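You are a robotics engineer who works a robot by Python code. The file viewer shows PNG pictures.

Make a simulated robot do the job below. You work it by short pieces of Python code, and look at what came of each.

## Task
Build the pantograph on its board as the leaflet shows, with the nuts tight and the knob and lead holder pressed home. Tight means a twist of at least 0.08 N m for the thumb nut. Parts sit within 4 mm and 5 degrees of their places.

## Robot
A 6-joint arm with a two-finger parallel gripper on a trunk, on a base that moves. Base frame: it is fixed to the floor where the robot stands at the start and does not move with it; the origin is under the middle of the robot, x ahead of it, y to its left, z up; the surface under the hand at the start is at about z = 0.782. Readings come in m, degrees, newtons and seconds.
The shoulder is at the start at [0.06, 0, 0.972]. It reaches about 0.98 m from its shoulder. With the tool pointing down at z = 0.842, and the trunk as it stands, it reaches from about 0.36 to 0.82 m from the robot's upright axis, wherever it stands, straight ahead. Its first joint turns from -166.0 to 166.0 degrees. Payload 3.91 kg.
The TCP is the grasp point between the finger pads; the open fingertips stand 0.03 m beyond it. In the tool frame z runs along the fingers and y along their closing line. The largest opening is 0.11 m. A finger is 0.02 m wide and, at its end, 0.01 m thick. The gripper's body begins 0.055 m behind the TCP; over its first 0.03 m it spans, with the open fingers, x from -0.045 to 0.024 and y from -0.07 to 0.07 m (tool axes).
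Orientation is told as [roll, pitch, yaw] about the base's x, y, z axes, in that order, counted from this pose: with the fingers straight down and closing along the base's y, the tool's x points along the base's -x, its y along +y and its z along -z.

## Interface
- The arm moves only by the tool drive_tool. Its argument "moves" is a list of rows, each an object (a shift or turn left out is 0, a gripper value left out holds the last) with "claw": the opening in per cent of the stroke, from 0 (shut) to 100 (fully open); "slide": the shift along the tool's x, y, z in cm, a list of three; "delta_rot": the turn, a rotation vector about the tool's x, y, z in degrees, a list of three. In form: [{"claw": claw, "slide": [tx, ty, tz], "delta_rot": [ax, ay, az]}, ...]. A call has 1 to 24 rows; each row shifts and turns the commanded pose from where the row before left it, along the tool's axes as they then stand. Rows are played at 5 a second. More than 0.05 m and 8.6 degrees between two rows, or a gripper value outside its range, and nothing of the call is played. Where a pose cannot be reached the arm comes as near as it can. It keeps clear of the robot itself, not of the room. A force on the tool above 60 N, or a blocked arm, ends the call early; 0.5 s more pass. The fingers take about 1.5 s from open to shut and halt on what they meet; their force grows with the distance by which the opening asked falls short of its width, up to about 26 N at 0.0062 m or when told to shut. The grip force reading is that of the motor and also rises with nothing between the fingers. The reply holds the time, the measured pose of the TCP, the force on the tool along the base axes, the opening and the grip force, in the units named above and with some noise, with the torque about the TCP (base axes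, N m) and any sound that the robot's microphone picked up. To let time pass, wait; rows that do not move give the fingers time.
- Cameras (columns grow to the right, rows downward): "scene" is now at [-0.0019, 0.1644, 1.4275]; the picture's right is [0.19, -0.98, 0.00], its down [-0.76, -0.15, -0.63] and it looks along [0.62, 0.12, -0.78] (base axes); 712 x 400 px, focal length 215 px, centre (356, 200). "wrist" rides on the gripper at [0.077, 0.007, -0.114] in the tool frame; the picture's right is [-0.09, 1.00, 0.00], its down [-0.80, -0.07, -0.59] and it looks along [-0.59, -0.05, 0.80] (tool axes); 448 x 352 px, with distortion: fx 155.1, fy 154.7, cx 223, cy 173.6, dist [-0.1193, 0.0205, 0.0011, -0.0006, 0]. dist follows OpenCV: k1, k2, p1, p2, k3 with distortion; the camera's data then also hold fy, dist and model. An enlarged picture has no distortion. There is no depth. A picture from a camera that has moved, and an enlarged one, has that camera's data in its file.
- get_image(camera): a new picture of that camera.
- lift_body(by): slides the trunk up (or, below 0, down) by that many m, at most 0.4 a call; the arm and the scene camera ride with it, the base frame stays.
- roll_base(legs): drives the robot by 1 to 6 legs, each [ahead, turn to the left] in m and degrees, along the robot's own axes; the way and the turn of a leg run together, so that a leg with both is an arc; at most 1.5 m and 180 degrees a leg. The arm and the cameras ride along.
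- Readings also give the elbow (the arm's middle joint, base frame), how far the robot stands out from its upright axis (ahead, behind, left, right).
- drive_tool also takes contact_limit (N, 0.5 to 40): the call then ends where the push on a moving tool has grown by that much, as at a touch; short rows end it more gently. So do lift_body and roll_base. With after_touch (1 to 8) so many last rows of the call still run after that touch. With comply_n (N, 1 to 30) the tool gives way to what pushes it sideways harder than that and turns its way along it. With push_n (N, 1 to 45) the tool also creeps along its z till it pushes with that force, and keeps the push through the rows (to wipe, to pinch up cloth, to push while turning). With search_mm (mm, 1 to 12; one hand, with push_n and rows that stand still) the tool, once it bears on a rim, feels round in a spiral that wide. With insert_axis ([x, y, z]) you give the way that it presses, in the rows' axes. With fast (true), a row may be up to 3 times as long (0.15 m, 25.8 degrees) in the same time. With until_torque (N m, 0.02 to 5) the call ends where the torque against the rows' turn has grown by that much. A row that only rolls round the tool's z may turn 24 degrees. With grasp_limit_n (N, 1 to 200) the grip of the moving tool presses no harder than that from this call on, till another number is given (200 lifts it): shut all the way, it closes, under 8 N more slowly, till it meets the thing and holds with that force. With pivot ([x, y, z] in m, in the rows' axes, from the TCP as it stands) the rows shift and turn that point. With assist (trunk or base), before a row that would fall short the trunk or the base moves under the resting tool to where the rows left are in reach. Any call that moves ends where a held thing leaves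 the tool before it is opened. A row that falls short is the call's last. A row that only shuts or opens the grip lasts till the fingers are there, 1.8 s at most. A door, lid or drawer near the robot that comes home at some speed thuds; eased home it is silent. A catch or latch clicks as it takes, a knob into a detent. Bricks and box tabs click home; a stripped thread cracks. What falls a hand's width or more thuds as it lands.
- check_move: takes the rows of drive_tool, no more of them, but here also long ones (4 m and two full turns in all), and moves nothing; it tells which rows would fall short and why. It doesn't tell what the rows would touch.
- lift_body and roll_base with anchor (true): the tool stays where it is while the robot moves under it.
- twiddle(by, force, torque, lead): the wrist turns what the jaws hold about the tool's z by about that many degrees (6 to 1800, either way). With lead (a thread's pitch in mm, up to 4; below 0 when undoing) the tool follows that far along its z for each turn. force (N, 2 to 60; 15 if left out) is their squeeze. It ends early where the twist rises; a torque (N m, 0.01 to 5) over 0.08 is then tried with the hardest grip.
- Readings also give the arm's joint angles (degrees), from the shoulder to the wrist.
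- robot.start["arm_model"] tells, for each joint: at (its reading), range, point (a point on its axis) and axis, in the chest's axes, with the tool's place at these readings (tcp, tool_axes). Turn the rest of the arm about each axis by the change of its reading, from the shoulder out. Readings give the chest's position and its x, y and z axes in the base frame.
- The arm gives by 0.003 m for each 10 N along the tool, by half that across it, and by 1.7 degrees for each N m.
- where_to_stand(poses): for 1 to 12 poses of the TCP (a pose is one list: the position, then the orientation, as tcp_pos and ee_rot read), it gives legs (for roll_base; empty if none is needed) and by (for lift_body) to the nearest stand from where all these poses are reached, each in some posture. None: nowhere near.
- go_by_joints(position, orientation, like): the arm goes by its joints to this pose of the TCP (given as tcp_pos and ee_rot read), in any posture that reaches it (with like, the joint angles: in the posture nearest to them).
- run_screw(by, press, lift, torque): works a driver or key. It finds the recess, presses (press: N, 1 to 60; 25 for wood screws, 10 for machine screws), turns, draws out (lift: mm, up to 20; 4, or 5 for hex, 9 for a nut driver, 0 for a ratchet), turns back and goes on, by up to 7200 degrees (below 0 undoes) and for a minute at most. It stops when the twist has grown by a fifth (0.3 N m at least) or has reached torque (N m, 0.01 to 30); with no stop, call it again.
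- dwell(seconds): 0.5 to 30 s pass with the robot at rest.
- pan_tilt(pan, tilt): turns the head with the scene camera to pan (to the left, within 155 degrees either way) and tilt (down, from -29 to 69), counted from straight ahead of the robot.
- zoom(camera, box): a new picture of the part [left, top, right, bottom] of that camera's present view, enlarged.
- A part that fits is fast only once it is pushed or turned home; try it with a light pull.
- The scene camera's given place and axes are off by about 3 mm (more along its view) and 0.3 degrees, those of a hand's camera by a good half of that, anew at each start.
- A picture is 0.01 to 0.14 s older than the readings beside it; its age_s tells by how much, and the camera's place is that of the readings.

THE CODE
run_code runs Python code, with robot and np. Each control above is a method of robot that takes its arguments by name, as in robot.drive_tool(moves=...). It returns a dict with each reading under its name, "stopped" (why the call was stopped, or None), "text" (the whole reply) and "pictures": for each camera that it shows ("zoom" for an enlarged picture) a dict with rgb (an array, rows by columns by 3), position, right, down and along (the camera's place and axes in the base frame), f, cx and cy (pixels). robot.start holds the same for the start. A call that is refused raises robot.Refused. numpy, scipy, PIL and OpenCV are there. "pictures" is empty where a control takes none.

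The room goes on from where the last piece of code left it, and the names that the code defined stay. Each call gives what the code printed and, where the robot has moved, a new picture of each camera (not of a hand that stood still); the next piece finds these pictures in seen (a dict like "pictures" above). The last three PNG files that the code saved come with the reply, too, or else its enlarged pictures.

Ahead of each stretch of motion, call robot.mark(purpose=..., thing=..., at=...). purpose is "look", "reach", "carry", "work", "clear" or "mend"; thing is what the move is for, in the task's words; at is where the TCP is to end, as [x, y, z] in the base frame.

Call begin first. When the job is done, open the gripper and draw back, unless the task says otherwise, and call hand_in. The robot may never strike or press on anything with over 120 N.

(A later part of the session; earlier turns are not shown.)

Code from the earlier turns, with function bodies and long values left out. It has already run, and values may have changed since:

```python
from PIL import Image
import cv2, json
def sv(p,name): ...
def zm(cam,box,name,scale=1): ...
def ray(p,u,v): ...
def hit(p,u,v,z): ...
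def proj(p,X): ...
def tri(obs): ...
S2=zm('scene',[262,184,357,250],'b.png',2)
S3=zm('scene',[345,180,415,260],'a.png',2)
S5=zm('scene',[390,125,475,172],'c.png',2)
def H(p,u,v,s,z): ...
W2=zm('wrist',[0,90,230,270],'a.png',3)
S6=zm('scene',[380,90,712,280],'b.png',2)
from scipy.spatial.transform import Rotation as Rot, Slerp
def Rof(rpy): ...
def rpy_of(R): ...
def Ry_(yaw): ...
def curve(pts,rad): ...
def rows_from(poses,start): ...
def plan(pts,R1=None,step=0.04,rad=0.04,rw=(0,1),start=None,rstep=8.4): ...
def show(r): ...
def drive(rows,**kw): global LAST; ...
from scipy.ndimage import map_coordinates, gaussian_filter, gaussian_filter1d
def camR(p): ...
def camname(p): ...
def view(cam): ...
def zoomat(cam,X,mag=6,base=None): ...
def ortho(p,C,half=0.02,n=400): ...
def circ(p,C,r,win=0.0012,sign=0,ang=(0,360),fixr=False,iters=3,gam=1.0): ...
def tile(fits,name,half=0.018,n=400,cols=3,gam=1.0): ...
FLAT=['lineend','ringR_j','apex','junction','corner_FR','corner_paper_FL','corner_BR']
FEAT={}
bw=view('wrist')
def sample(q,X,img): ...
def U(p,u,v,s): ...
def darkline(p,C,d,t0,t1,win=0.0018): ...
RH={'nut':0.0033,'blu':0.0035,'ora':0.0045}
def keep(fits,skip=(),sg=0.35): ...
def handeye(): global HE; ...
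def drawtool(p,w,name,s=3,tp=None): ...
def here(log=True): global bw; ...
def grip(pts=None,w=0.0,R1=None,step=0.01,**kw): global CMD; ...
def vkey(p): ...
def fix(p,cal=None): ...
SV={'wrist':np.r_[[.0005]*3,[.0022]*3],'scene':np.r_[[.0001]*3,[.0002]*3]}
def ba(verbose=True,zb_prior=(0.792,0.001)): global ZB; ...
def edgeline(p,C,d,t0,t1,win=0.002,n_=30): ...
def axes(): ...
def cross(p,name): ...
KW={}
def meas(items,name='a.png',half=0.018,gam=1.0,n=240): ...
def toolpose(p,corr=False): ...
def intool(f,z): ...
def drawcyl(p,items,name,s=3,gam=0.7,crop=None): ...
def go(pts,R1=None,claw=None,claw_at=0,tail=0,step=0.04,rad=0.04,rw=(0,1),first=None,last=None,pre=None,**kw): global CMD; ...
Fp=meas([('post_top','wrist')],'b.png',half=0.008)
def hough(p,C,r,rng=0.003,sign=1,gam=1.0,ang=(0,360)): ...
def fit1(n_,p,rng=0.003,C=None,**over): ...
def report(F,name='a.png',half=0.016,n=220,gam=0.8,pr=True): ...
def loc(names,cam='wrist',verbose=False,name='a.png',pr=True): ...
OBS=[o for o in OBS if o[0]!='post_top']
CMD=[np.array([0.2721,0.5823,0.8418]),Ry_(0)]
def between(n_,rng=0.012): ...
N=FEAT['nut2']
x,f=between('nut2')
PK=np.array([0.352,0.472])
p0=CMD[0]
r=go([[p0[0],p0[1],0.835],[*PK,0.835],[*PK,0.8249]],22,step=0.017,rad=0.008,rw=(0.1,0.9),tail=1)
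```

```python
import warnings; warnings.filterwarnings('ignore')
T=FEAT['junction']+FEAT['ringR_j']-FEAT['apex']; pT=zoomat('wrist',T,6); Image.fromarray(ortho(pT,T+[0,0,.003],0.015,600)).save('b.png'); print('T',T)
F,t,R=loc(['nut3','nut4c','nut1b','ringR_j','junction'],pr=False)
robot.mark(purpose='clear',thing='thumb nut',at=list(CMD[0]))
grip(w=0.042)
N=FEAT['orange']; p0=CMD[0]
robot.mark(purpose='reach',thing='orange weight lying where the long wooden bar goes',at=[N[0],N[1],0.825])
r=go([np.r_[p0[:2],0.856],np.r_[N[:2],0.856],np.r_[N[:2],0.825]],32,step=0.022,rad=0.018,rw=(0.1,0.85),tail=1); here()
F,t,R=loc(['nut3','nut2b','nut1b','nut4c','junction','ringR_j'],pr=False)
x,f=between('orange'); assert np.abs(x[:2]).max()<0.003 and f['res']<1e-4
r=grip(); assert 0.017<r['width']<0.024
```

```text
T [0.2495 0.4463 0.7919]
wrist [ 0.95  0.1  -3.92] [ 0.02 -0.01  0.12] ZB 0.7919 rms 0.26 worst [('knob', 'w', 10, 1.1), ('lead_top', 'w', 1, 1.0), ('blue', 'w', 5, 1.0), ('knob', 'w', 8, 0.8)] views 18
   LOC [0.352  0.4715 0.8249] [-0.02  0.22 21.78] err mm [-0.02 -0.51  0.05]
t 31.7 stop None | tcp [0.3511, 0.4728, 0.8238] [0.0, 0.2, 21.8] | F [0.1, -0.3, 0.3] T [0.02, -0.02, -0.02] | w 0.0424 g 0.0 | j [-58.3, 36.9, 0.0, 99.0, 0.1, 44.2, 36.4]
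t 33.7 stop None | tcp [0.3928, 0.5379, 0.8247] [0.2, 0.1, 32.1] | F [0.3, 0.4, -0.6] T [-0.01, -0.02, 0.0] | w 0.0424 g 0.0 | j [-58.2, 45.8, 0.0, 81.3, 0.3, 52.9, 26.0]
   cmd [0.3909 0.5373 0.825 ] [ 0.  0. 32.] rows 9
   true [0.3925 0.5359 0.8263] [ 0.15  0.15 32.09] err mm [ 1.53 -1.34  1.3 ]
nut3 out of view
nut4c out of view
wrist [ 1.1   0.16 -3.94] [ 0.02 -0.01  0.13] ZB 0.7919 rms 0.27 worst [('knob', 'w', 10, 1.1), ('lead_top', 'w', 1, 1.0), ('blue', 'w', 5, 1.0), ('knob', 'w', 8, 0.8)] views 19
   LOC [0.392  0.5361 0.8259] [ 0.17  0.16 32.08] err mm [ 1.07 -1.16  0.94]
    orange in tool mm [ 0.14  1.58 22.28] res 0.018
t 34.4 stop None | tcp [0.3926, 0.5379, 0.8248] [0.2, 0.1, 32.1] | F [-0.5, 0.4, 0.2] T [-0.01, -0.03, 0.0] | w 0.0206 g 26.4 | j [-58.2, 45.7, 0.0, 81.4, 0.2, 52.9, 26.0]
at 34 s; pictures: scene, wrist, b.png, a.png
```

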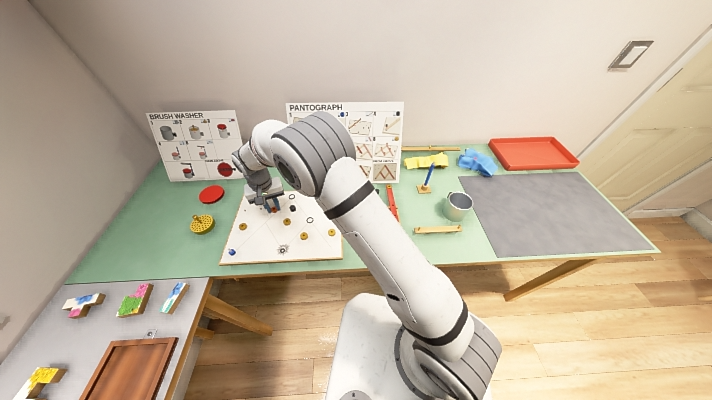

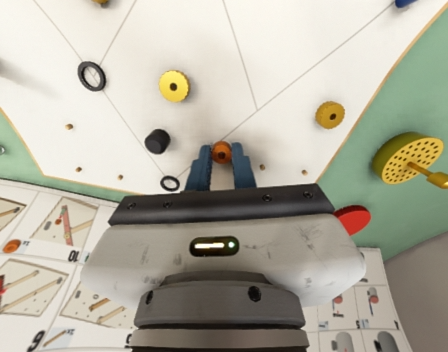

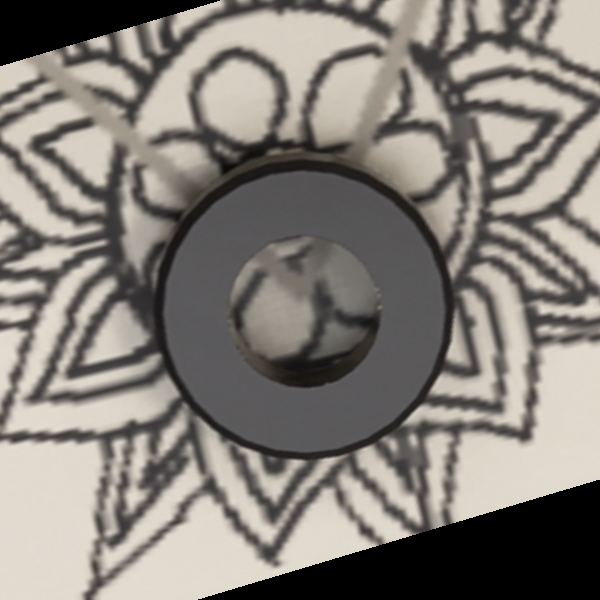

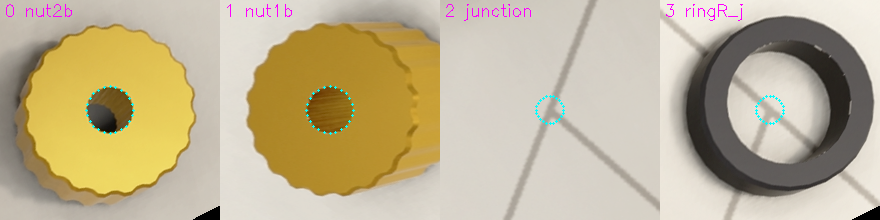

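```python
PK=np.array([0.468,0.338]); p0=CMD[0]
robot.mark(purpose='carry',thing='orange weight, aside from the long wooden bar\'s place',at=[*PK,0.8255])
r=go([[p0[0],p0[1],0.862],[*PK,0.862],[*PK,0.8255]],55,step=0.03,rad=0.02,rw=(0.1,0.9),tail=1); here()
FEAT['orangeb']=np.r_[PK,FEAT['orange'][2]]
F,t,R=loc(['nut3','nut2b','nut1b','knob','junction','ringR_j','corner_BR','apex'],pr=False); between('orangeb');
def und(p,u,v):
    K=np.array([[p['f'],0,p['cx']],[0,p['fy'],p['cy']],[0,0,1.]]); x=cv2.undistortPointsIter(np.array([[[u,v]]],float),K,np.array(p['dist']),None,K,(3,200,1e-9))[0,0]; return x
a,b,u,v=axes(); print('u',u,'v',v)
w0=robot.start['pictures']['wrist']; s0=view('scene')
X,e=tri([(fix(w0),*und(w0,46,310)),(fix(s0),630,55)]); print('switch',X,e,'v',X@v)
def H(p,u_,v_,s,z): _,a_,b_=U(p,u_,v_,s); return hit(fix(p),a_,b_,z)
for nm,X in [('floor',H(W2,40,540,3,0)),('floor',H(W2,305,682,3,0)),('floor',H(s0,625,212,1,0)),('back',H(S5,400,358,2,0.782)),('back',H(S5,1400,326,2,0.782)),('hole',H(S5,1132,398,2,0.7885)),('mid',H(S5,664,396,2,0.7942)),('leaf',H(S3,901,27,2,0.782)),('leafL',H(S2,541,8,2,0.782)),('rodbase',H(S3,1155,90,2,0.79)),('front',H(S6,500,722,2,0.782))]: print(nm,X,'u',(X@u).round(3),'v',(X@v).round(3))
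o,d=ray(fix(s0),403.5,101.5); lu=H(S3,901,27,2,0.782)@u; X=o+d*(lu-o@u)/(d@u); print('leaf top right',X,X@v)
o,d=ray(fix(s0),285.5,103); lu=H(S2,541,8,2,0.782)@u; X=o+d*(lu-o@u)/(d@u); print('leaf top left',X,X@v)
o,d=ray(fix(S5),733/2,620/2); lv=H(S3,1155,90,2,0.79)@v; X=o+d*(lv-o@v)/(d@v); print('rod top',X)
print('cup',tri([(fix(S6),366/2,466/2),(fix(W2),752/3,539/3)]))
```

```text
t 36.9 stop None | tcp [0.4671, 0.3377, 0.8251] [0.0, 0.0, 55.0] | F [0.9, 0.3, 5.6] T [0.0, 0.03, -0.04] | w 0.0206 g 25.6 | j [-39.6, 34.2, 0.0, 104.2, 0.1, 41.7, -15.4]
   cmd [0.468  0.338  0.8255] [ 0.  0. 55.] rows 12
   true [0.4682 0.3366 0.8261] [ 0.02 -0.03 54.84] err mm [ 0.23 -1.44  0.55]
apex no fit
wrist [ 1.32  0.33 -3.96] [ 0.03 -0.    0.13] ZB 0.7918 rms 0.27 worst [('knob', 'w', 10, 1.1), ('lead_top', 'w', 1, 1.0), ('blue', 'w', 5, 1.0), ('junction', 'w', 1, 0.9)] views 20
   LOC [0.4676 0.3369 0.8262] [ 0.04  0.01 54.87] err mm [-0.39 -1.15  0.72]
    orangeb in tool mm [-0.54  0.08 22.55] res 0.031
u [ 0.2354 -0.9719  0.0001] v [0.9719 0.2354 0.    ]
switch [ 1.0396 -0.633   1.1492] [0.96, 0.96] v 0.8612897337708412
floor [ 1.0085 -2.5153  0.    ] u 2.682 v 0.388
floor [ 1.4943 -2.3544  0.    ] u 2.64 v 0.898
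floor [ 1.3912 -1.7989  0.    ] u 2.076 v 0.929
back [0.8792 0.0456 0.782 ] u 0.163 v 0.865
back [ 0.947  -0.2377  0.782 ] u 0.454 v 0.864
hole [ 0.8896 -0.1549  0.7885] u 0.36 v 0.828
mid [ 0.8587 -0.0245  0.7942] u 0.226 v 0.829
leaf [0.6238 0.1014 0.782 ] u 0.048 v 0.63
leafL [0.5359 0.5138 0.782 ] u -0.373 v 0.642
rodbase [0.6001 0.0017 0.79  ] u 0.14 v 0.584
front [ 0.3393 -0.2058  0.782 ] u 0.28 v 0.281
leaf top right [0.7615 0.1348 1.0491] 0.7718046839590883
leaf top left [0.6969 0.5528 1.0372] 0.807463460433873
rod top [0.5994 0.0046 0.9315]
cup (array([ 0.5073, -0.1022,  0.8542]), [0.61, 0.61])
at 37 s; pictures: scene, wrist, a.png
```

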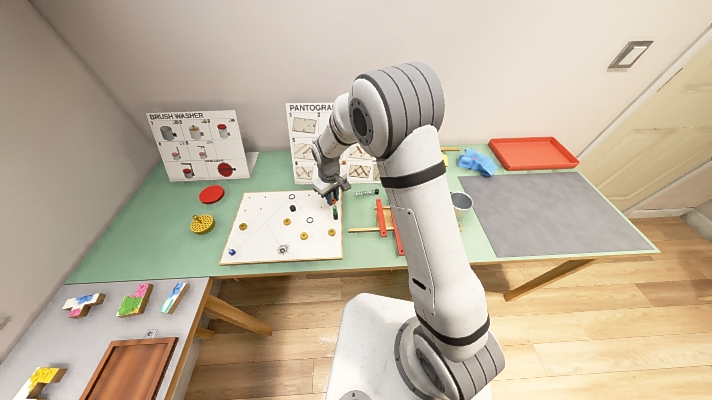

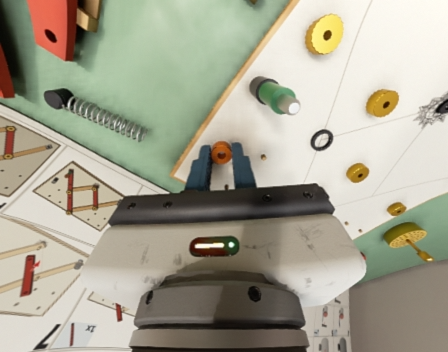

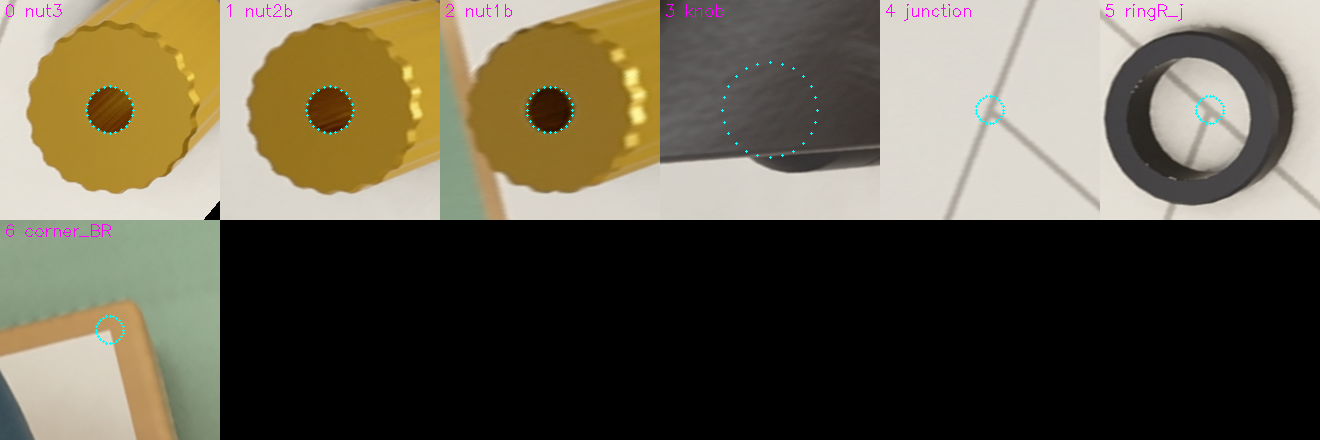

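```python
OBS=[o for o in OBS if not(o[0]=='knob' and vkey(o[1])==vkey(bw))]
KW['lead_top']=dict(r=0.0027,sign=0); Fl=[fit1('lead_top',zoomat('wrist',FEAT['lead_top'],6),0.004)]; report(Fl,'d.png',half=0.01,n=400)
S7=zm('scene',[590,170,700,232],'a.png',2)
S8=zm('scene',[575,25,685,87],'b.png',2)
im=Image.fromarray(w0['rgb'][285:335,20:75]).resize((55*16,50*16),Image.BICUBIC); im.save('c.png')
```

```text
0 lead_top w [0.4009 0.3098 0.8727] d [ 1.26 -0.13] r 2.47 res 0.016
at 37 s; pictures: a.png, b.png, c.png
```

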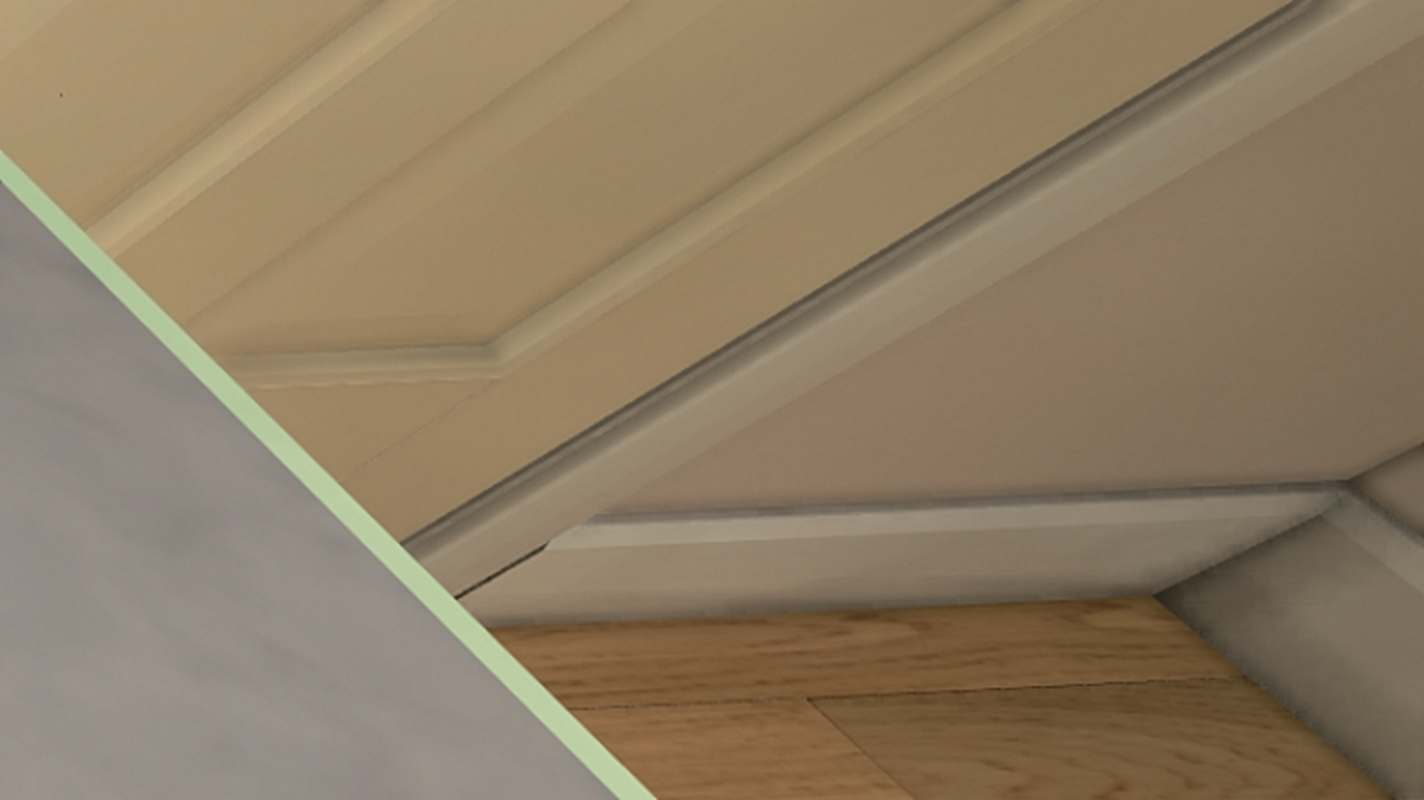

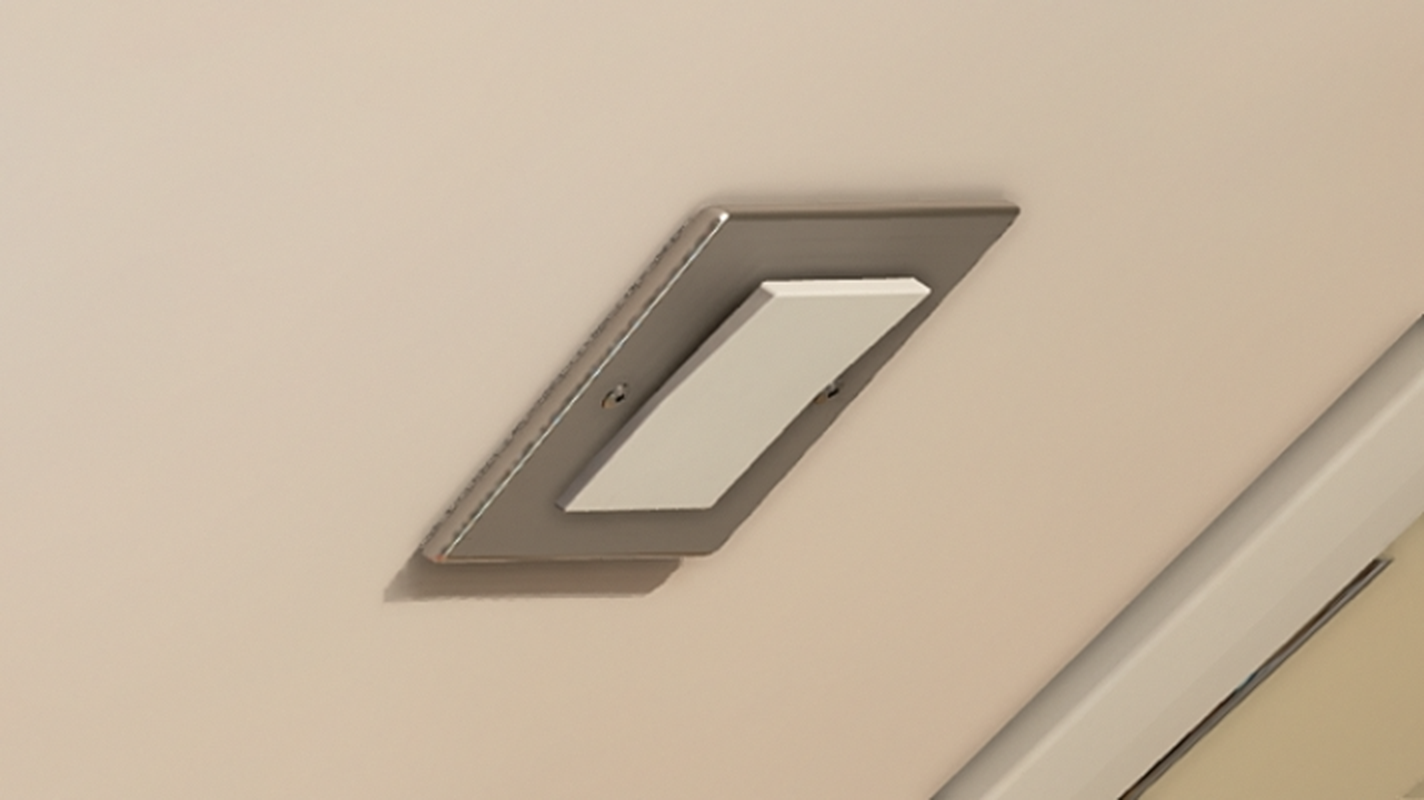

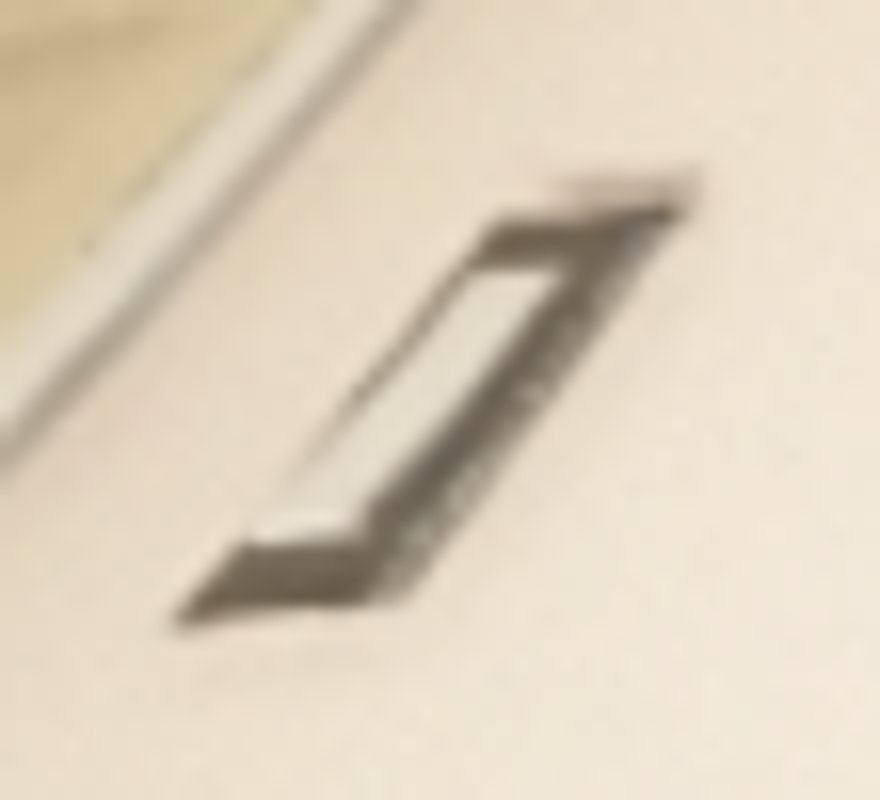

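```python
keep(Fl); ba(verbose=['lead_top'])
for q in [(500,628),(850,611),(1155,596)]:
    X=H(S7,*q,2,0); print('skirting foot',X,(X@u).round(3),(X@v).round(4))
for (a1,b1),(a2,b2) in [((1018,211),(172,625)),((724,215),(370,600)),((716,551),(497,218)),((930,291),(243,540)),((776,296),(345,535)),((567,510),(565,272)),((712,507),(470,272)),((705,206),(408,598))]:
    X,e=tri([(fix(S8),a1/2,b1/2),(fix(w0),*und(w0,20+a2/16,285+b2/16))]); print(X,e,(X@v).round(3))
# gripper body corners in tool frame, from the wrist picture
t,R=toolpose(w0,True); q=fix(w0)
for nm,(uu,vv),xx in [('rail low L',(122,196),0.024),('rail low R',(318,183),0.024),('rail top L',(108,223),0.024),('rail top R',(335,207),0.024),('white L',(80,272),0.02),('white R',(366,262),0.02)]:
    o,d=ray(q,*und(w0,uu,vv)); o=R.T@(o-t); d=R.T@d; print(nm,o+d*(xx-o[0])/d[0])
```

```text
wrist [ 1.33  0.32 -3.96] [ 0.02 -0.    0.13] ZB 0.7918 rms 0.28 worst [('lead_top', 'w', 1, 1.2), ('knob', 'w', 10, 1.1), ('blue', 'w', 5, 1.0), ('junction', 'w', 1, 0.9)] views 20
  lead_top [0.4006 0.3104 0.8714] h 79.56
skirting foot [ 1.3278 -1.7886  0.    ] 2.051 0.8694
skirting foot [ 1.3816 -2.0085  0.    ] 2.277 0.8699
skirting foot [ 1.4291 -2.2019  0.    ] 2.476 0.8705
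[ 1.0731 -0.6927  1.1856] [0.76, 0.76] 0.88
[ 1.0479 -0.6078  1.1867] [0.28, 0.28] 0.875
[ 1.0768 -0.6971  1.1006] [0.12, 0.12] 0.882
[ 1.0591 -0.6773  1.1712] [1.61, 1.61] 0.87
[ 1.0477 -0.6336  1.172 ] [2.62, 2.62] 0.869
[ 1.0555 -0.6342  1.1162] [1.43, 1.43] 0.876
[ 1.061  -0.6738  1.1164] [0.18, 0.18] 0.872
[ 1.0624 -0.6122  1.1854] [0.49, 0.49] 0.888
rail low L [ 0.024  -0.0548 -0.0571]
rail low R [ 0.024   0.0543 -0.0572]
rail top L [ 0.024  -0.0523 -0.0759]
rail top R [ 0.024   0.0542 -0.0741]
white L [ 0.02   -0.0554 -0.0975]
white R [ 0.02    0.0553 -0.0975]
at 37 s; pictures: none, as the robot has not moved
```

```python
robot.mark(purpose='clear',thing='orange weight',at=list(CMD[0]))
grip(w=0.036)
robot.mark(purpose='reach',thing='long wooden bar',at=[0.864,-0.059,0.816])
p0=CMD[0]
pts_=[[p0[0],p0[1],0.92],[0.53,0.10,1.01],[0.68,-0.05,1.0],[0.745,-0.065,0.91]]
print(robot.check_move(moves=rows_from(plan(pts_,103.5,0.045,0.07,(0.1,0.9)),CMD))['text'])
r=go(pts_,103.5,step=0.045,rad=0.07,rw=(0.1,0.9)); here()
FEAT['lw_hole']=np.array([0.8896,-0.1549,0.7885]); FEAT['lw_mid']=np.array([0.8587,-0.0245,0.7942])
V1=[zoomat('wrist',FEAT['lw_hole'],6),zoomat('wrist',FEAT['lw_mid'],6)]; sv(V1[0],'a.png'); sv(V1[1],'b.png')
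```

```text
t 38.1 stop None | tcp [0.4673, 0.3377, 0.8247] [0.1, 0.1, 55.0] | F [0.4, 0.1, 0.4] T [0.01, 0.0, -0.02] | w 0.0362 g 0.0 | j [-39.6, 34.1, 0.0, 104.2, 0.2, 41.8, -15.4]
every row is in reach
t 42.0 stop None | tcp [0.7457, -0.065, 0.9063] [0.3, 0.0, 103.5] | F [0.4, -0.4, 0.5] T [0.01, -0.02, 0.0] | w 0.0362 g 0.0 | j [5.4, 49.5, 0.0, 60.5, -0.1, 70.2, -108.8]
   cmd [ 0.745 -0.065  0.91 ] [  0.    0.  103.5] rows 17
   true [ 0.745  -0.0651  0.9063] [  0.25   0.   103.41] err mm [ 0.01 -0.11 -3.72]
at 42 s; pictures: scene, wrist, a.png, b.png
```

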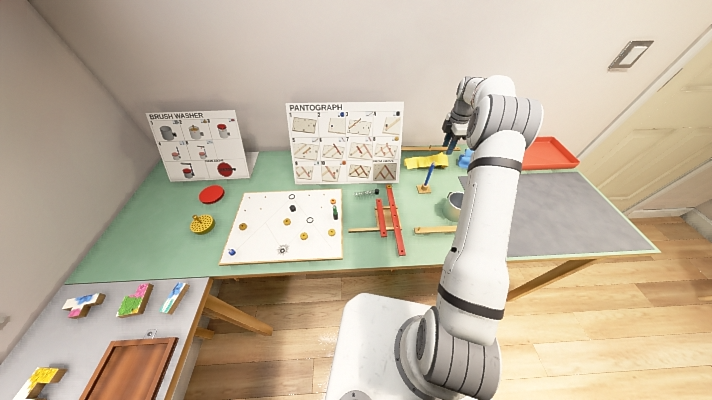

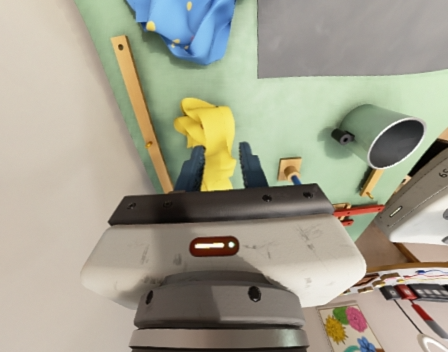

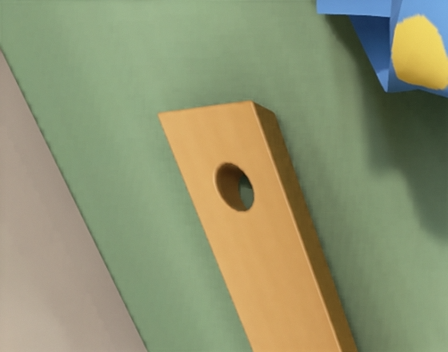

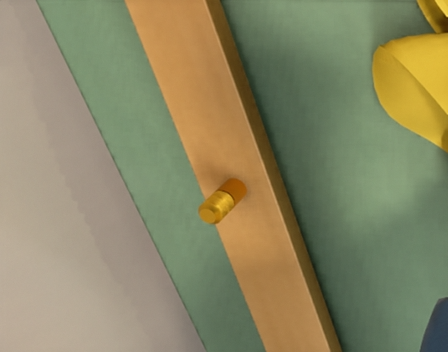

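```python
F=loc(['nut1b','nut2b','nut3','nut4c','orangeb','post_top','apex','junction','ringR_j','corner_FR','corner_BR','corner_BL','corner_paper_FL'],'scene',pr=False,verbose=['orangeb','nut1b','nut2b','post_top'])
KW['lw_hole']=dict(r=0.0035,sign=1); KW['lw_midtop']=dict(r=0.0018,sign=0)
fw=fit1('lw_hole',V1[0],0.008); fs=fit1('lw_hole',S5,0.004); print(fw['C'],fw['r'],fs['C'],tri([(fix(V1[0]),*fw['uv']),(fix(S5),*fs['uv'])]))
print('stud top',tri([(fix(V1[1]),207.5,213),(fix(S5),682/2,343/2)]))
LAST=r=robot.roll_base(legs=[[0.085,0]]); show(r); print(r['text']); CMD[0]=CMD[0]+[0.085,0,0]; here()
V2=[zoomat('wrist',FEAT['lw_hole'],6),zoomat('wrist',FEAT['lw_mid'],6)]; 
Image.fromarray(np.hstack([V2[0]['rgb'],V2[1]['rgb']])).resize((1792,704),Image.LANCZOS).save('b.png')
W4=zm('wrist',[90,10,320,195],'c.png',3)
```

```text
wrist [ 1.32  0.34 -3.96] [ 0.03 -0.    0.14] ZB 0.7918 rms 0.27 worst [('lead_top', 'w', 1, 1.2), ('knob', 'w', 10, 1.1), ('blue', 'w', 5, 1.0), ('knob', 'w', 8, 0.8)] views 21
  nut1b [0.3061 0.6114 0.8027] h 10.86
  nut2b [0.3518 0.4713 0.8028] h 10.9
  post_top [0.2128 0.5967 0.8223] h 30.41
[ 0.8876 -0.1534  0.7885] 0.0036465535334794883 [ 0.8897 -0.155   0.7885] (array([ 0.8859, -0.1535,  0.7913]), [0.16, 0.16])
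stud top (array([ 0.8564, -0.0242,  0.8134]), [0.46, 0.46])
t 45.9 stop stopped in leg 1: the robot was blocked (the scanner: something stands in the base's way); the commanded pose is now the measured one | tcp [0.8053, -0.0659, 0.9067] [0.2, 0.0, 103.4] | F [-0.9, -0.6, 0.3] T [0.04, 0.01, 0.01] | w 0.0362 g 0.0 | j [5.4, 49.4, 0.0, 60.6, -0.1, 70.1, -108.8]
time_s: 45.9
tcp_pos: [0.8053, -0.0659, 0.9067]
ee_rot: [0.2, 0.0, 103.4]
contact_force: [-0.9, -0.6, 0.3]
ft_torque: [0.04, 0.01, 0.01]
width: 0.0362
grasp_force: 0.0
joint angles: [5.4, 49.4, 0.0, 60.6, -0.1, 70.1, -108.8]
elbow: [0.4487, -0.0285, 1.2029]
trunk travel left (down, up): [-0.397, 0.213]
robot x, y, heading: [0.0586, 0.0001, 0.3]
stands out: [0.806, 0.26, 0.263, 0.263]
chest position: [0.0597, -0.0008, 0.971]
chest axes: [[1.0, -0.0001, -0.0002], [0.0001, 1.0, 0.0], [0.0002, 0.0, 1.0]]
head pan, tilt: [10.8, 51.1]
stops so far: 1
stopped in leg 1: the robot was blocked (the scanner: something stands in the base's way); the commanded pose is now the measured one
   true [ 0.8038 -0.0654  0.9057] [  0.24   0.01 103.42] err mm [-26.18  -0.43  -4.33]
at 46 s; pictures: scene, wrist, a.png, b.png, c.png
```

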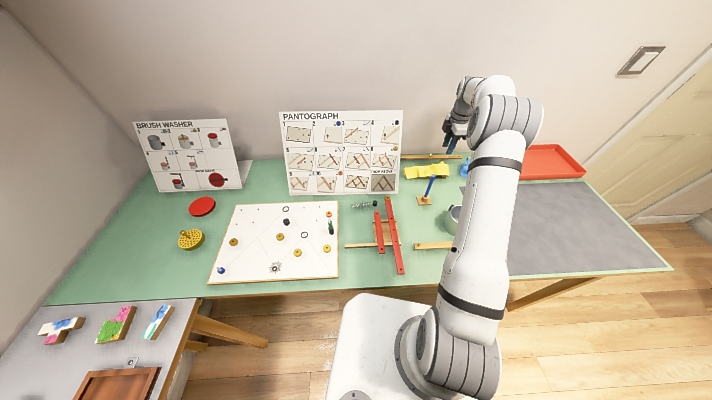

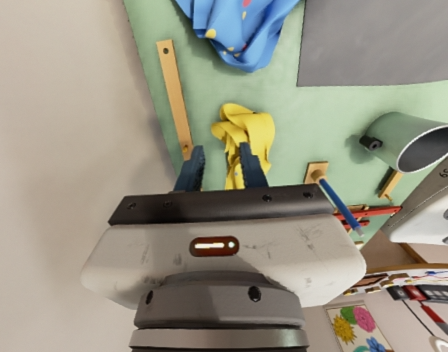

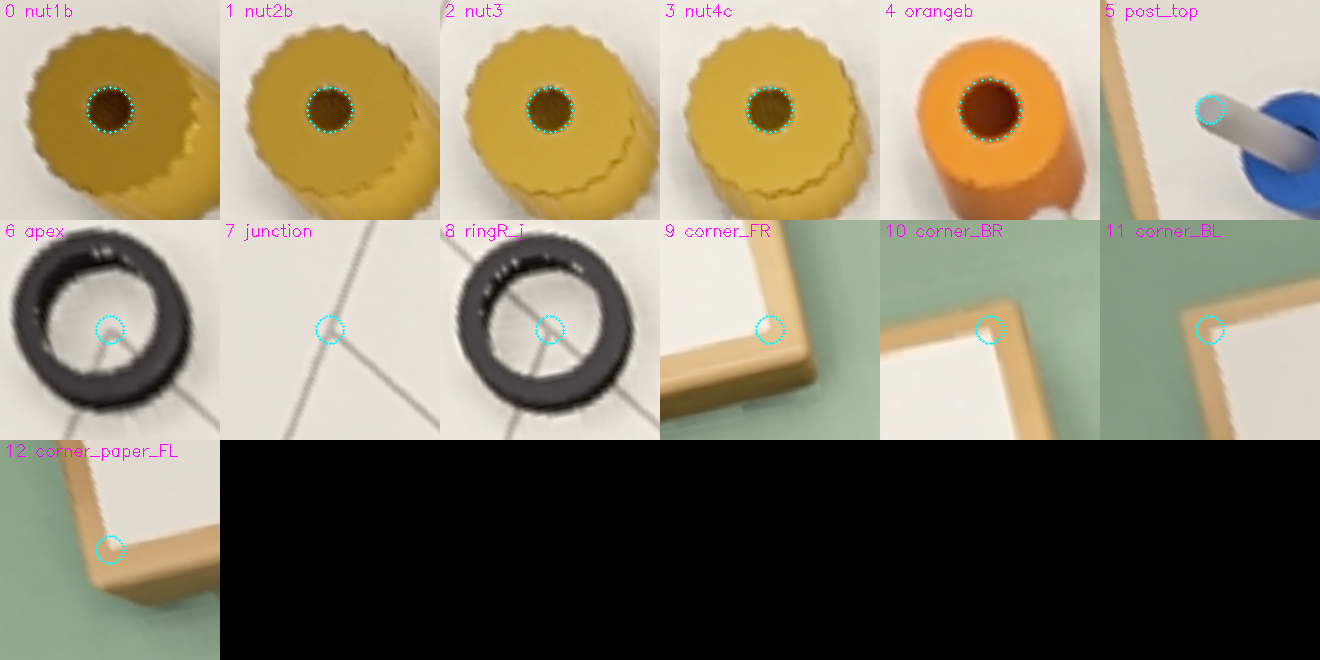

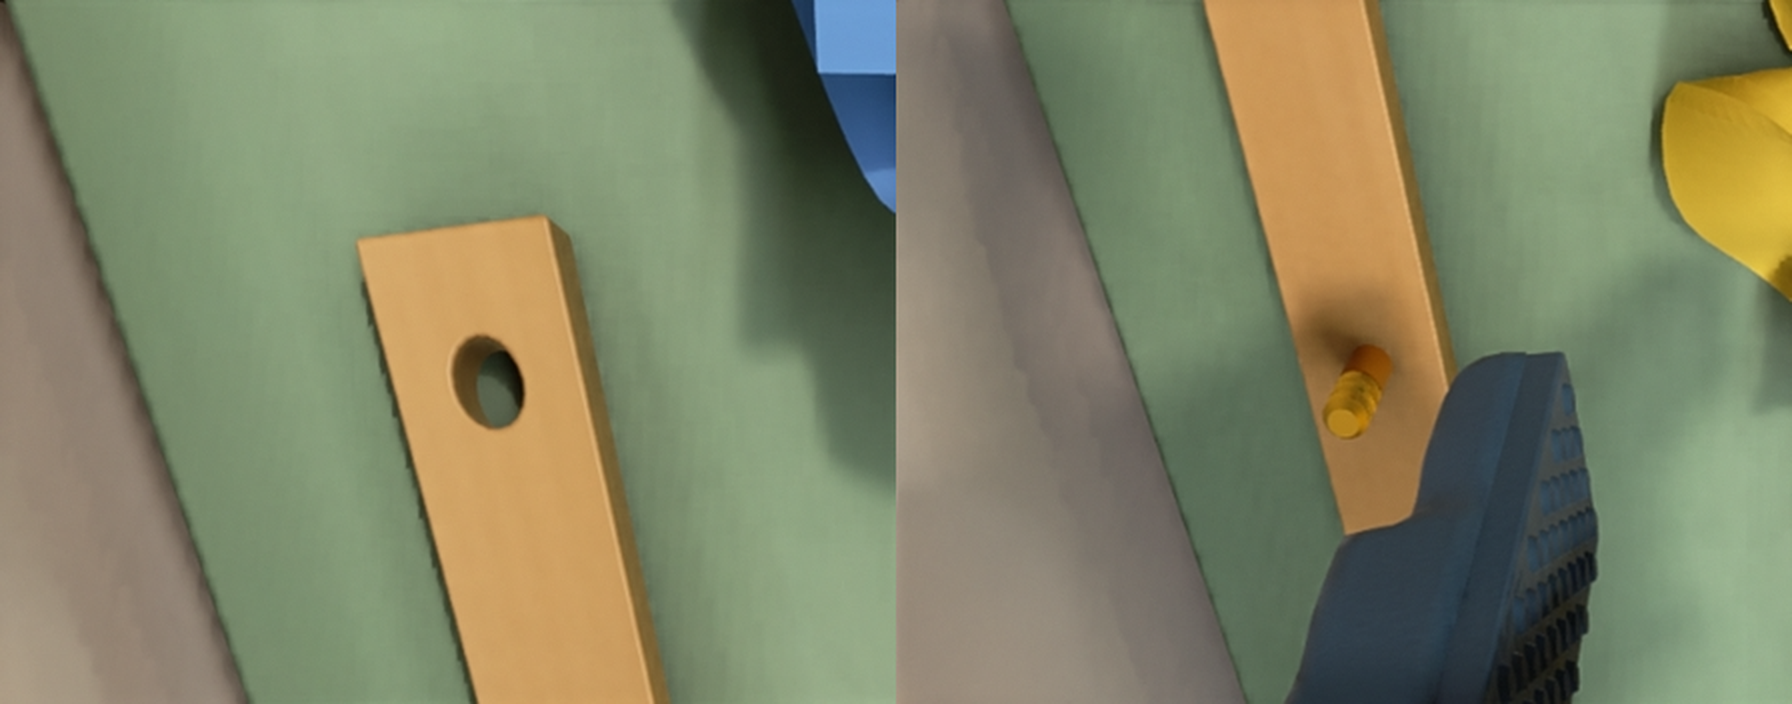

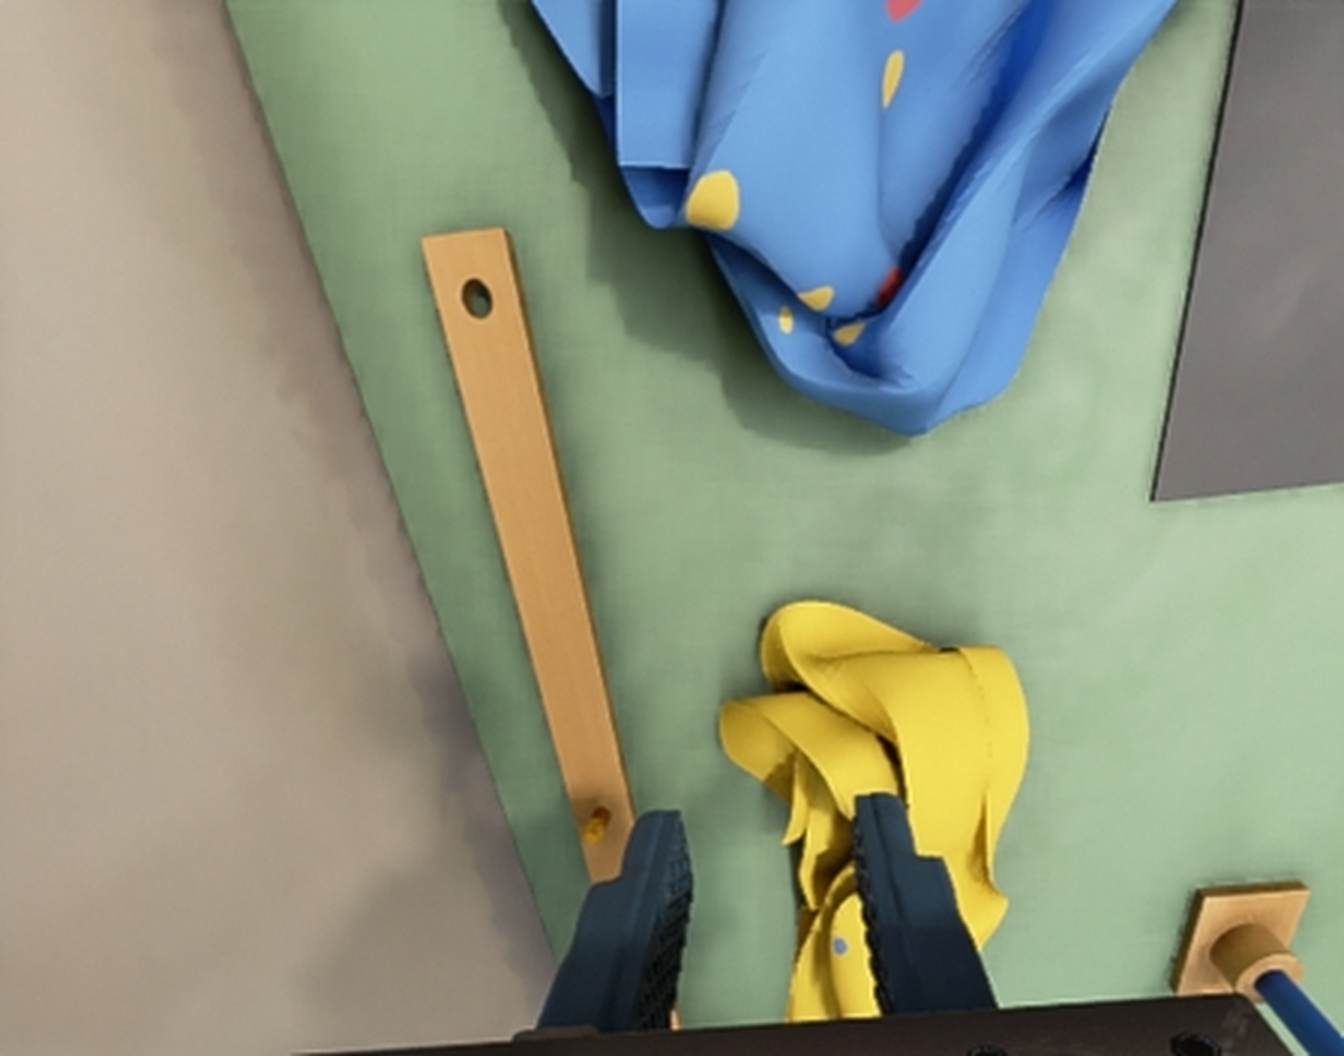

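```python
CMD=[np.array(r['tcp_pos']),Rof([0.22,0,103.42])]
SV['scene']=np.r_[[.0003]*3,[.0003]*3]
F=loc(['nut1b','nut2b','nut3','nut4c','orangeb','post_top','apex','junction','ringR_j','corner_FR','corner_BR','corner_BL','corner_paper_FL'],'scene',pr=False,name='d.png')
S9=zoomat('scene',FEAT['lw_mid'],9); Image.fromarray(S9['rgb']).resize((1780,1000),Image.LANCZOS).save('b.png')
FEAT['lw_hole']=np.array([0.8859,-0.1535,0.7913]); FEAT['lw_midtop']=np.array([0.8564,-0.0242,0.8134]); KW['lw_hole']['r']=0.0036
Fb=[fit1('lw_hole',p,0.004) for p in (V1[0],V2[0],S5,S9)]+[fit1('lw_midtop',p,0.003) for p in (V1[1],V2[1])]
report(Fb,'a.png',half=0.012)
print('cloth tip',tri([(fix(V1[1]),378,46),(fix(V2[1]),(1676-896)/2,85/2)]))
```

```text
wrist [ 1.32  0.35 -3.96] [ 0.03 -0.    0.14] ZB 0.7919 rms 0.27 worst [('lead_top', 'w', 1, 1.2), ('knob', 'w', 10, 1.1), ('blue', 'w', 5, 1.0), ('knob', 'w', 8, 0.8)] views 22
0 lw_hole w [ 0.886  -0.1533  0.7913] d [0.12 0.17] r 3.6 res 0.032
1 lw_hole w [ 0.8864 -0.1535  0.7913] d [ 0.48 -0.04] r 3.61 res 0.017
2 lw_hole s [ 0.8856 -0.1534  0.7913] d [-0.3   0.13] r 3.54 res 0.024
3 lw_hole s [ 0.8854 -0.153   0.7913] d [-0.48  0.46] r 3.54 res 0.03
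4 lw_midtop w [ 0.8561 -0.0238  0.8134] d [-0.29  0.43] r 2.01 res 0.034
5 lw_midtop w [ 0.8559 -0.0247  0.8134] d [-0.46 -0.47] r 1.98 res 0.034
cloth tip (array([ 0.8184, -0.0642,  0.784 ]), [0.24, 0.24])
at 46 s; pictures: d.png, b.png, a.png
```

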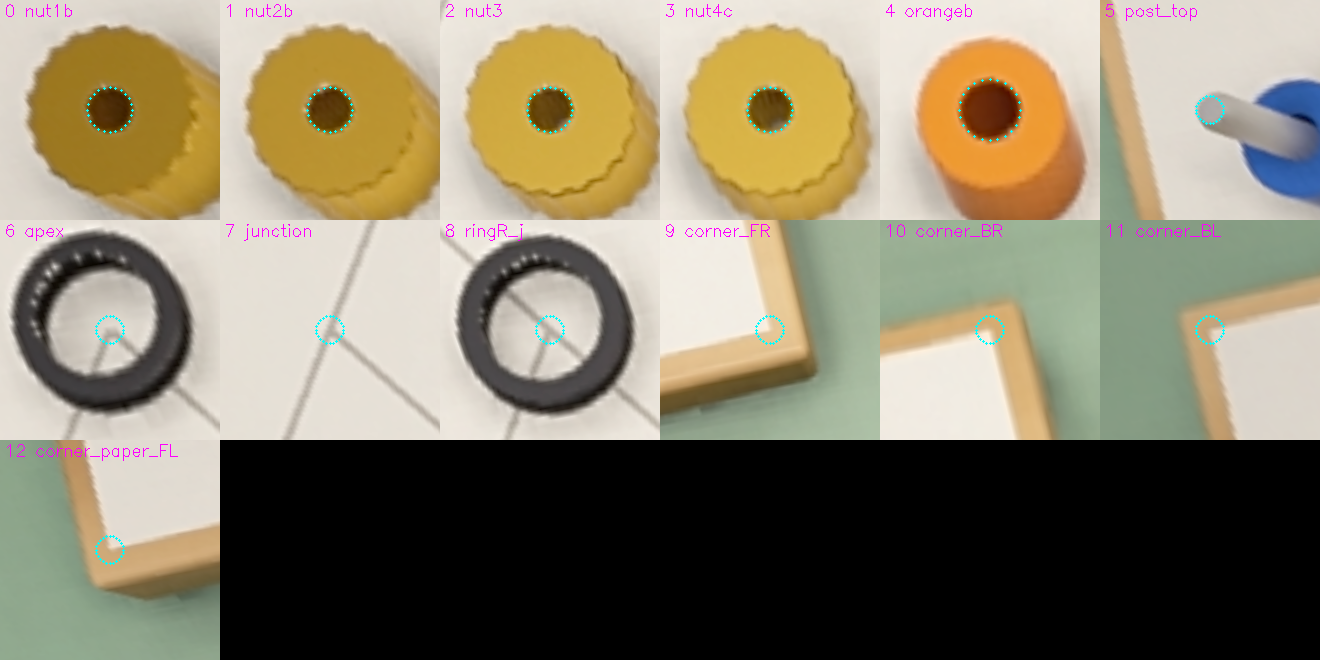

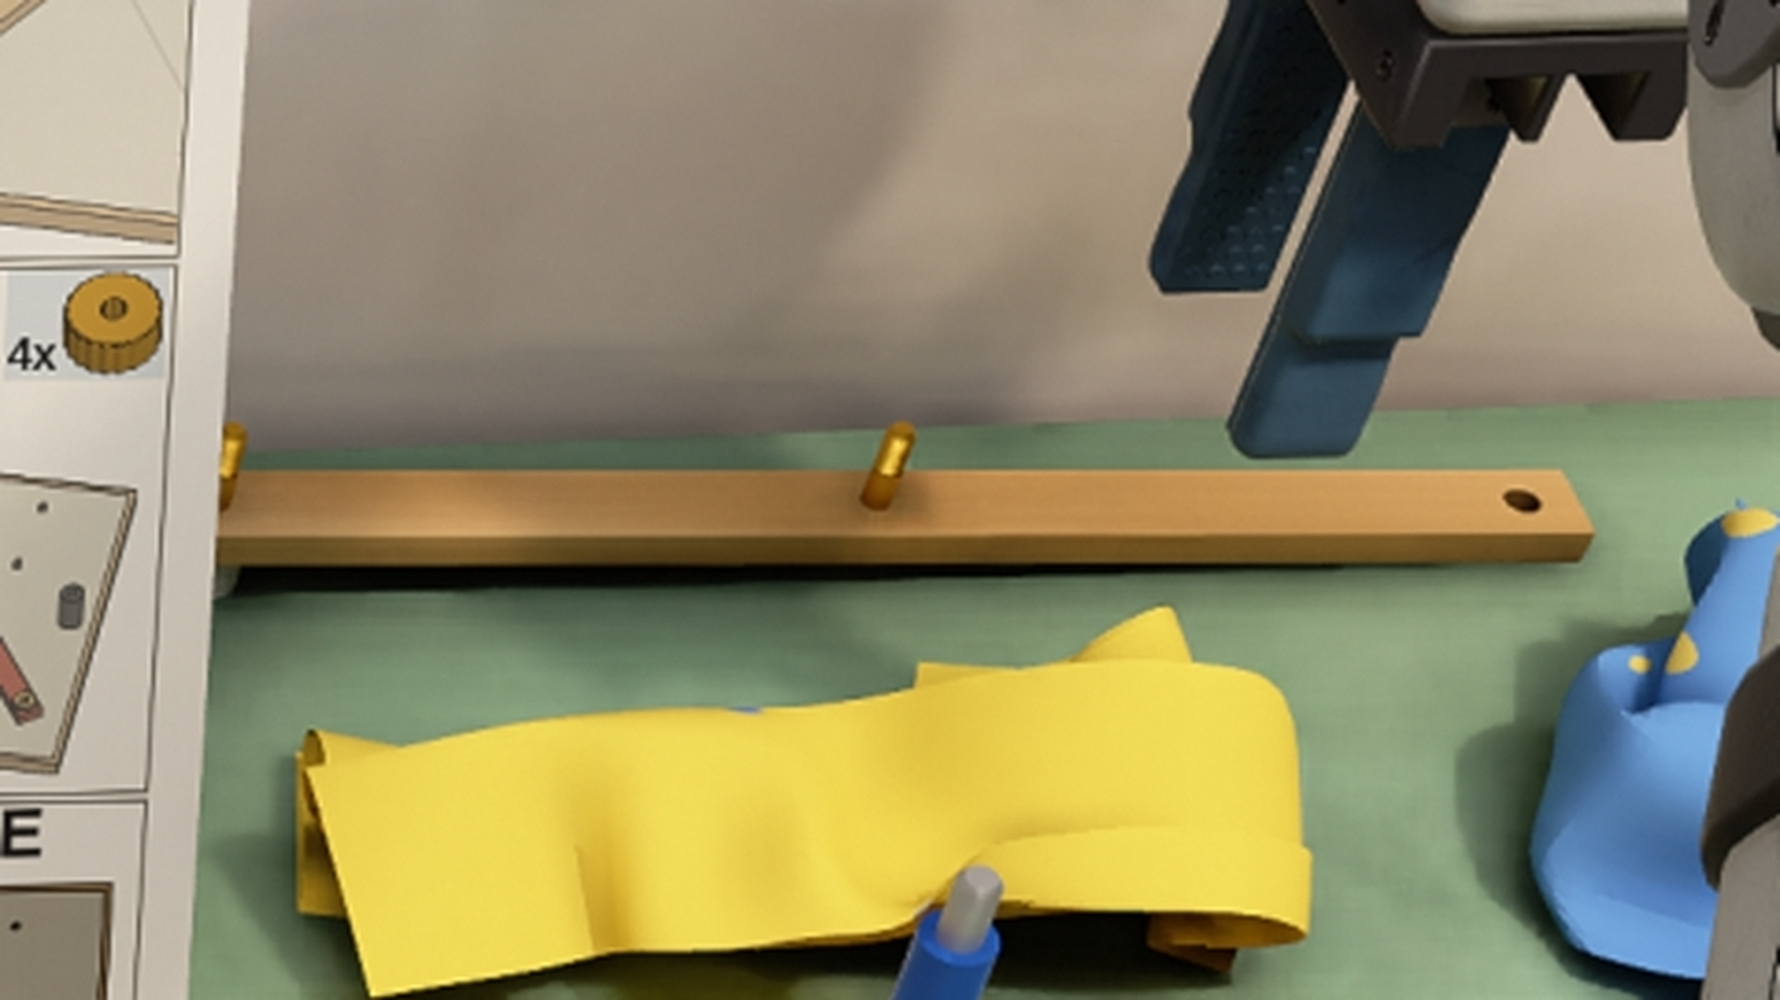

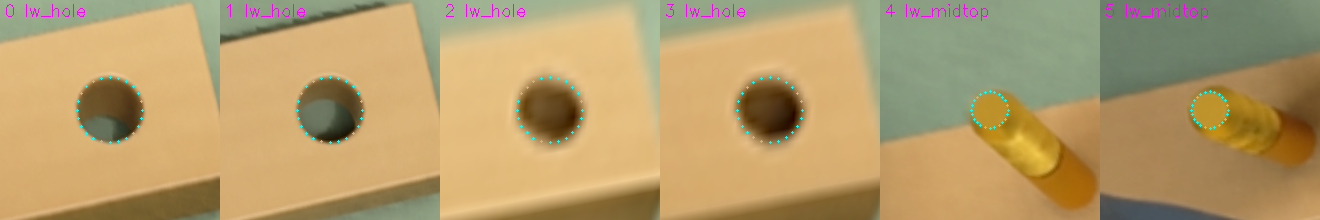

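```python
keep(Fb); OBS.append(('lw_midtop',S5,682/2,342/2,1.0)); ba(verbose=['lw_hole','lw_midtop'])
Hh=FEAT['lw_hole']; d=FEAT['lw_midtop']-Hh; yawb=np.degrees(np.arctan2(d[1],d[0])); print(yawb,np.linalg.norm(d[:2]))
RB=Rot.from_euler('xyz',[0,-2.5,yawb],degrees=True).as_matrix(); print('stud in bar frame',RB.T@d)
RG=Rof([-4,-2.5,yawb]); TIP=Hh+RB@np.array([0.100,0.001,-0.009]); G=TIP-RG[:,2]*0.03; print(G,TIP)
hov=G+np.array([0,0,0.024])-v*0.006
pts_=[hov+[-0.004,0,0.03],hov]
print(robot.check_move(moves=rows_from(plan(pts_+[G],RG,0.02,0.02),CMD))['text'])
robot.mark(purpose='reach',thing='long wooden bar',at=list(G))
r=go(pts_,RG,step=0.02,rad=0.02,rw=(0,0.6),tail=1); here()
F,t,R=loc(['lw_hole','lw_midtop'],verbose=['lw_hole','lw_midtop'])
p=zoomat('scene',G+[0,0,0.04],6); Image.fromarray(p['rgb']).resize((1424,800),Image.LANCZOS).save('b.png')
```

```text
wrist [ 1.25  0.3  -3.95] [ 0.04 -0.01  0.14] ZB 0.7919 rms 0.27 worst [('lead_top', 'w', 1, 1.2), ('knob', 'w', 10, 1.1), ('blue', 'w', 5, 1.0), ('knob', 'w', 8, 0.8)] views 24
  lw_hole [ 0.8875 -0.1537  0.789 ] h -2.91
  lw_midtop [ 0.8565 -0.0239  0.8129] h 21.0
103.44255157624181 0.13345119795493454
stud in bar frame [ 0.1344 -0.      0.0181]
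[ 0.8615 -0.0581  0.8142] [ 0.8632 -0.0564  0.7843]
every row is in reach
t 47.6 stop None | tcp [0.8584, -0.0578, 0.838] [-3.9, -2.5, 103.6] | F [0.4, -1.4, 0.4] T [-0.01, 0.0, -0.01] | w 0.0362 g 0.1 | j [5.4, 61.3, 0.0, 48.4, 4.0, 67.5, -110.3]
   cmd [ 0.8556 -0.0595  0.8382] [ -4.      -2.5    103.4426] rows 8
   true [ 0.8568 -0.0583  0.8376] [ -3.9   -2.54 103.51] err mm [ 1.2   1.23 -0.66]
0 lw_hole w [ 0.8878 -0.1538  0.7885] d [0. 0.] r 3.63 res 0.018
1 lw_midtop w [ 0.8565 -0.024   0.8128] d [-0.01 -0.  ] r 2.03 res 0.017
wrist [ 1.24  0.3  -3.93] [ 0.04 -0.01  0.15] ZB 0.7919 rms 0.27 worst [('lead_top', 'w', 1, 1.2), ('knob', 'w', 10, 1.1), ('blue', 'w', 5, 1.0), ('lw_midtop', 's', 0, 0.8)] views 25
  lw_hole [ 0.8878 -0.1538  0.7885] h -3.35
  lw_midtop [ 0.8565 -0.024   0.8128] h 20.98
   LOC [ 0.8568 -0.058   0.8375] [ -3.9   -2.54 103.48] err mm [ 1.17  1.5  -0.76]
at 48 s; pictures: scene, wrist, a.png, b.png
```

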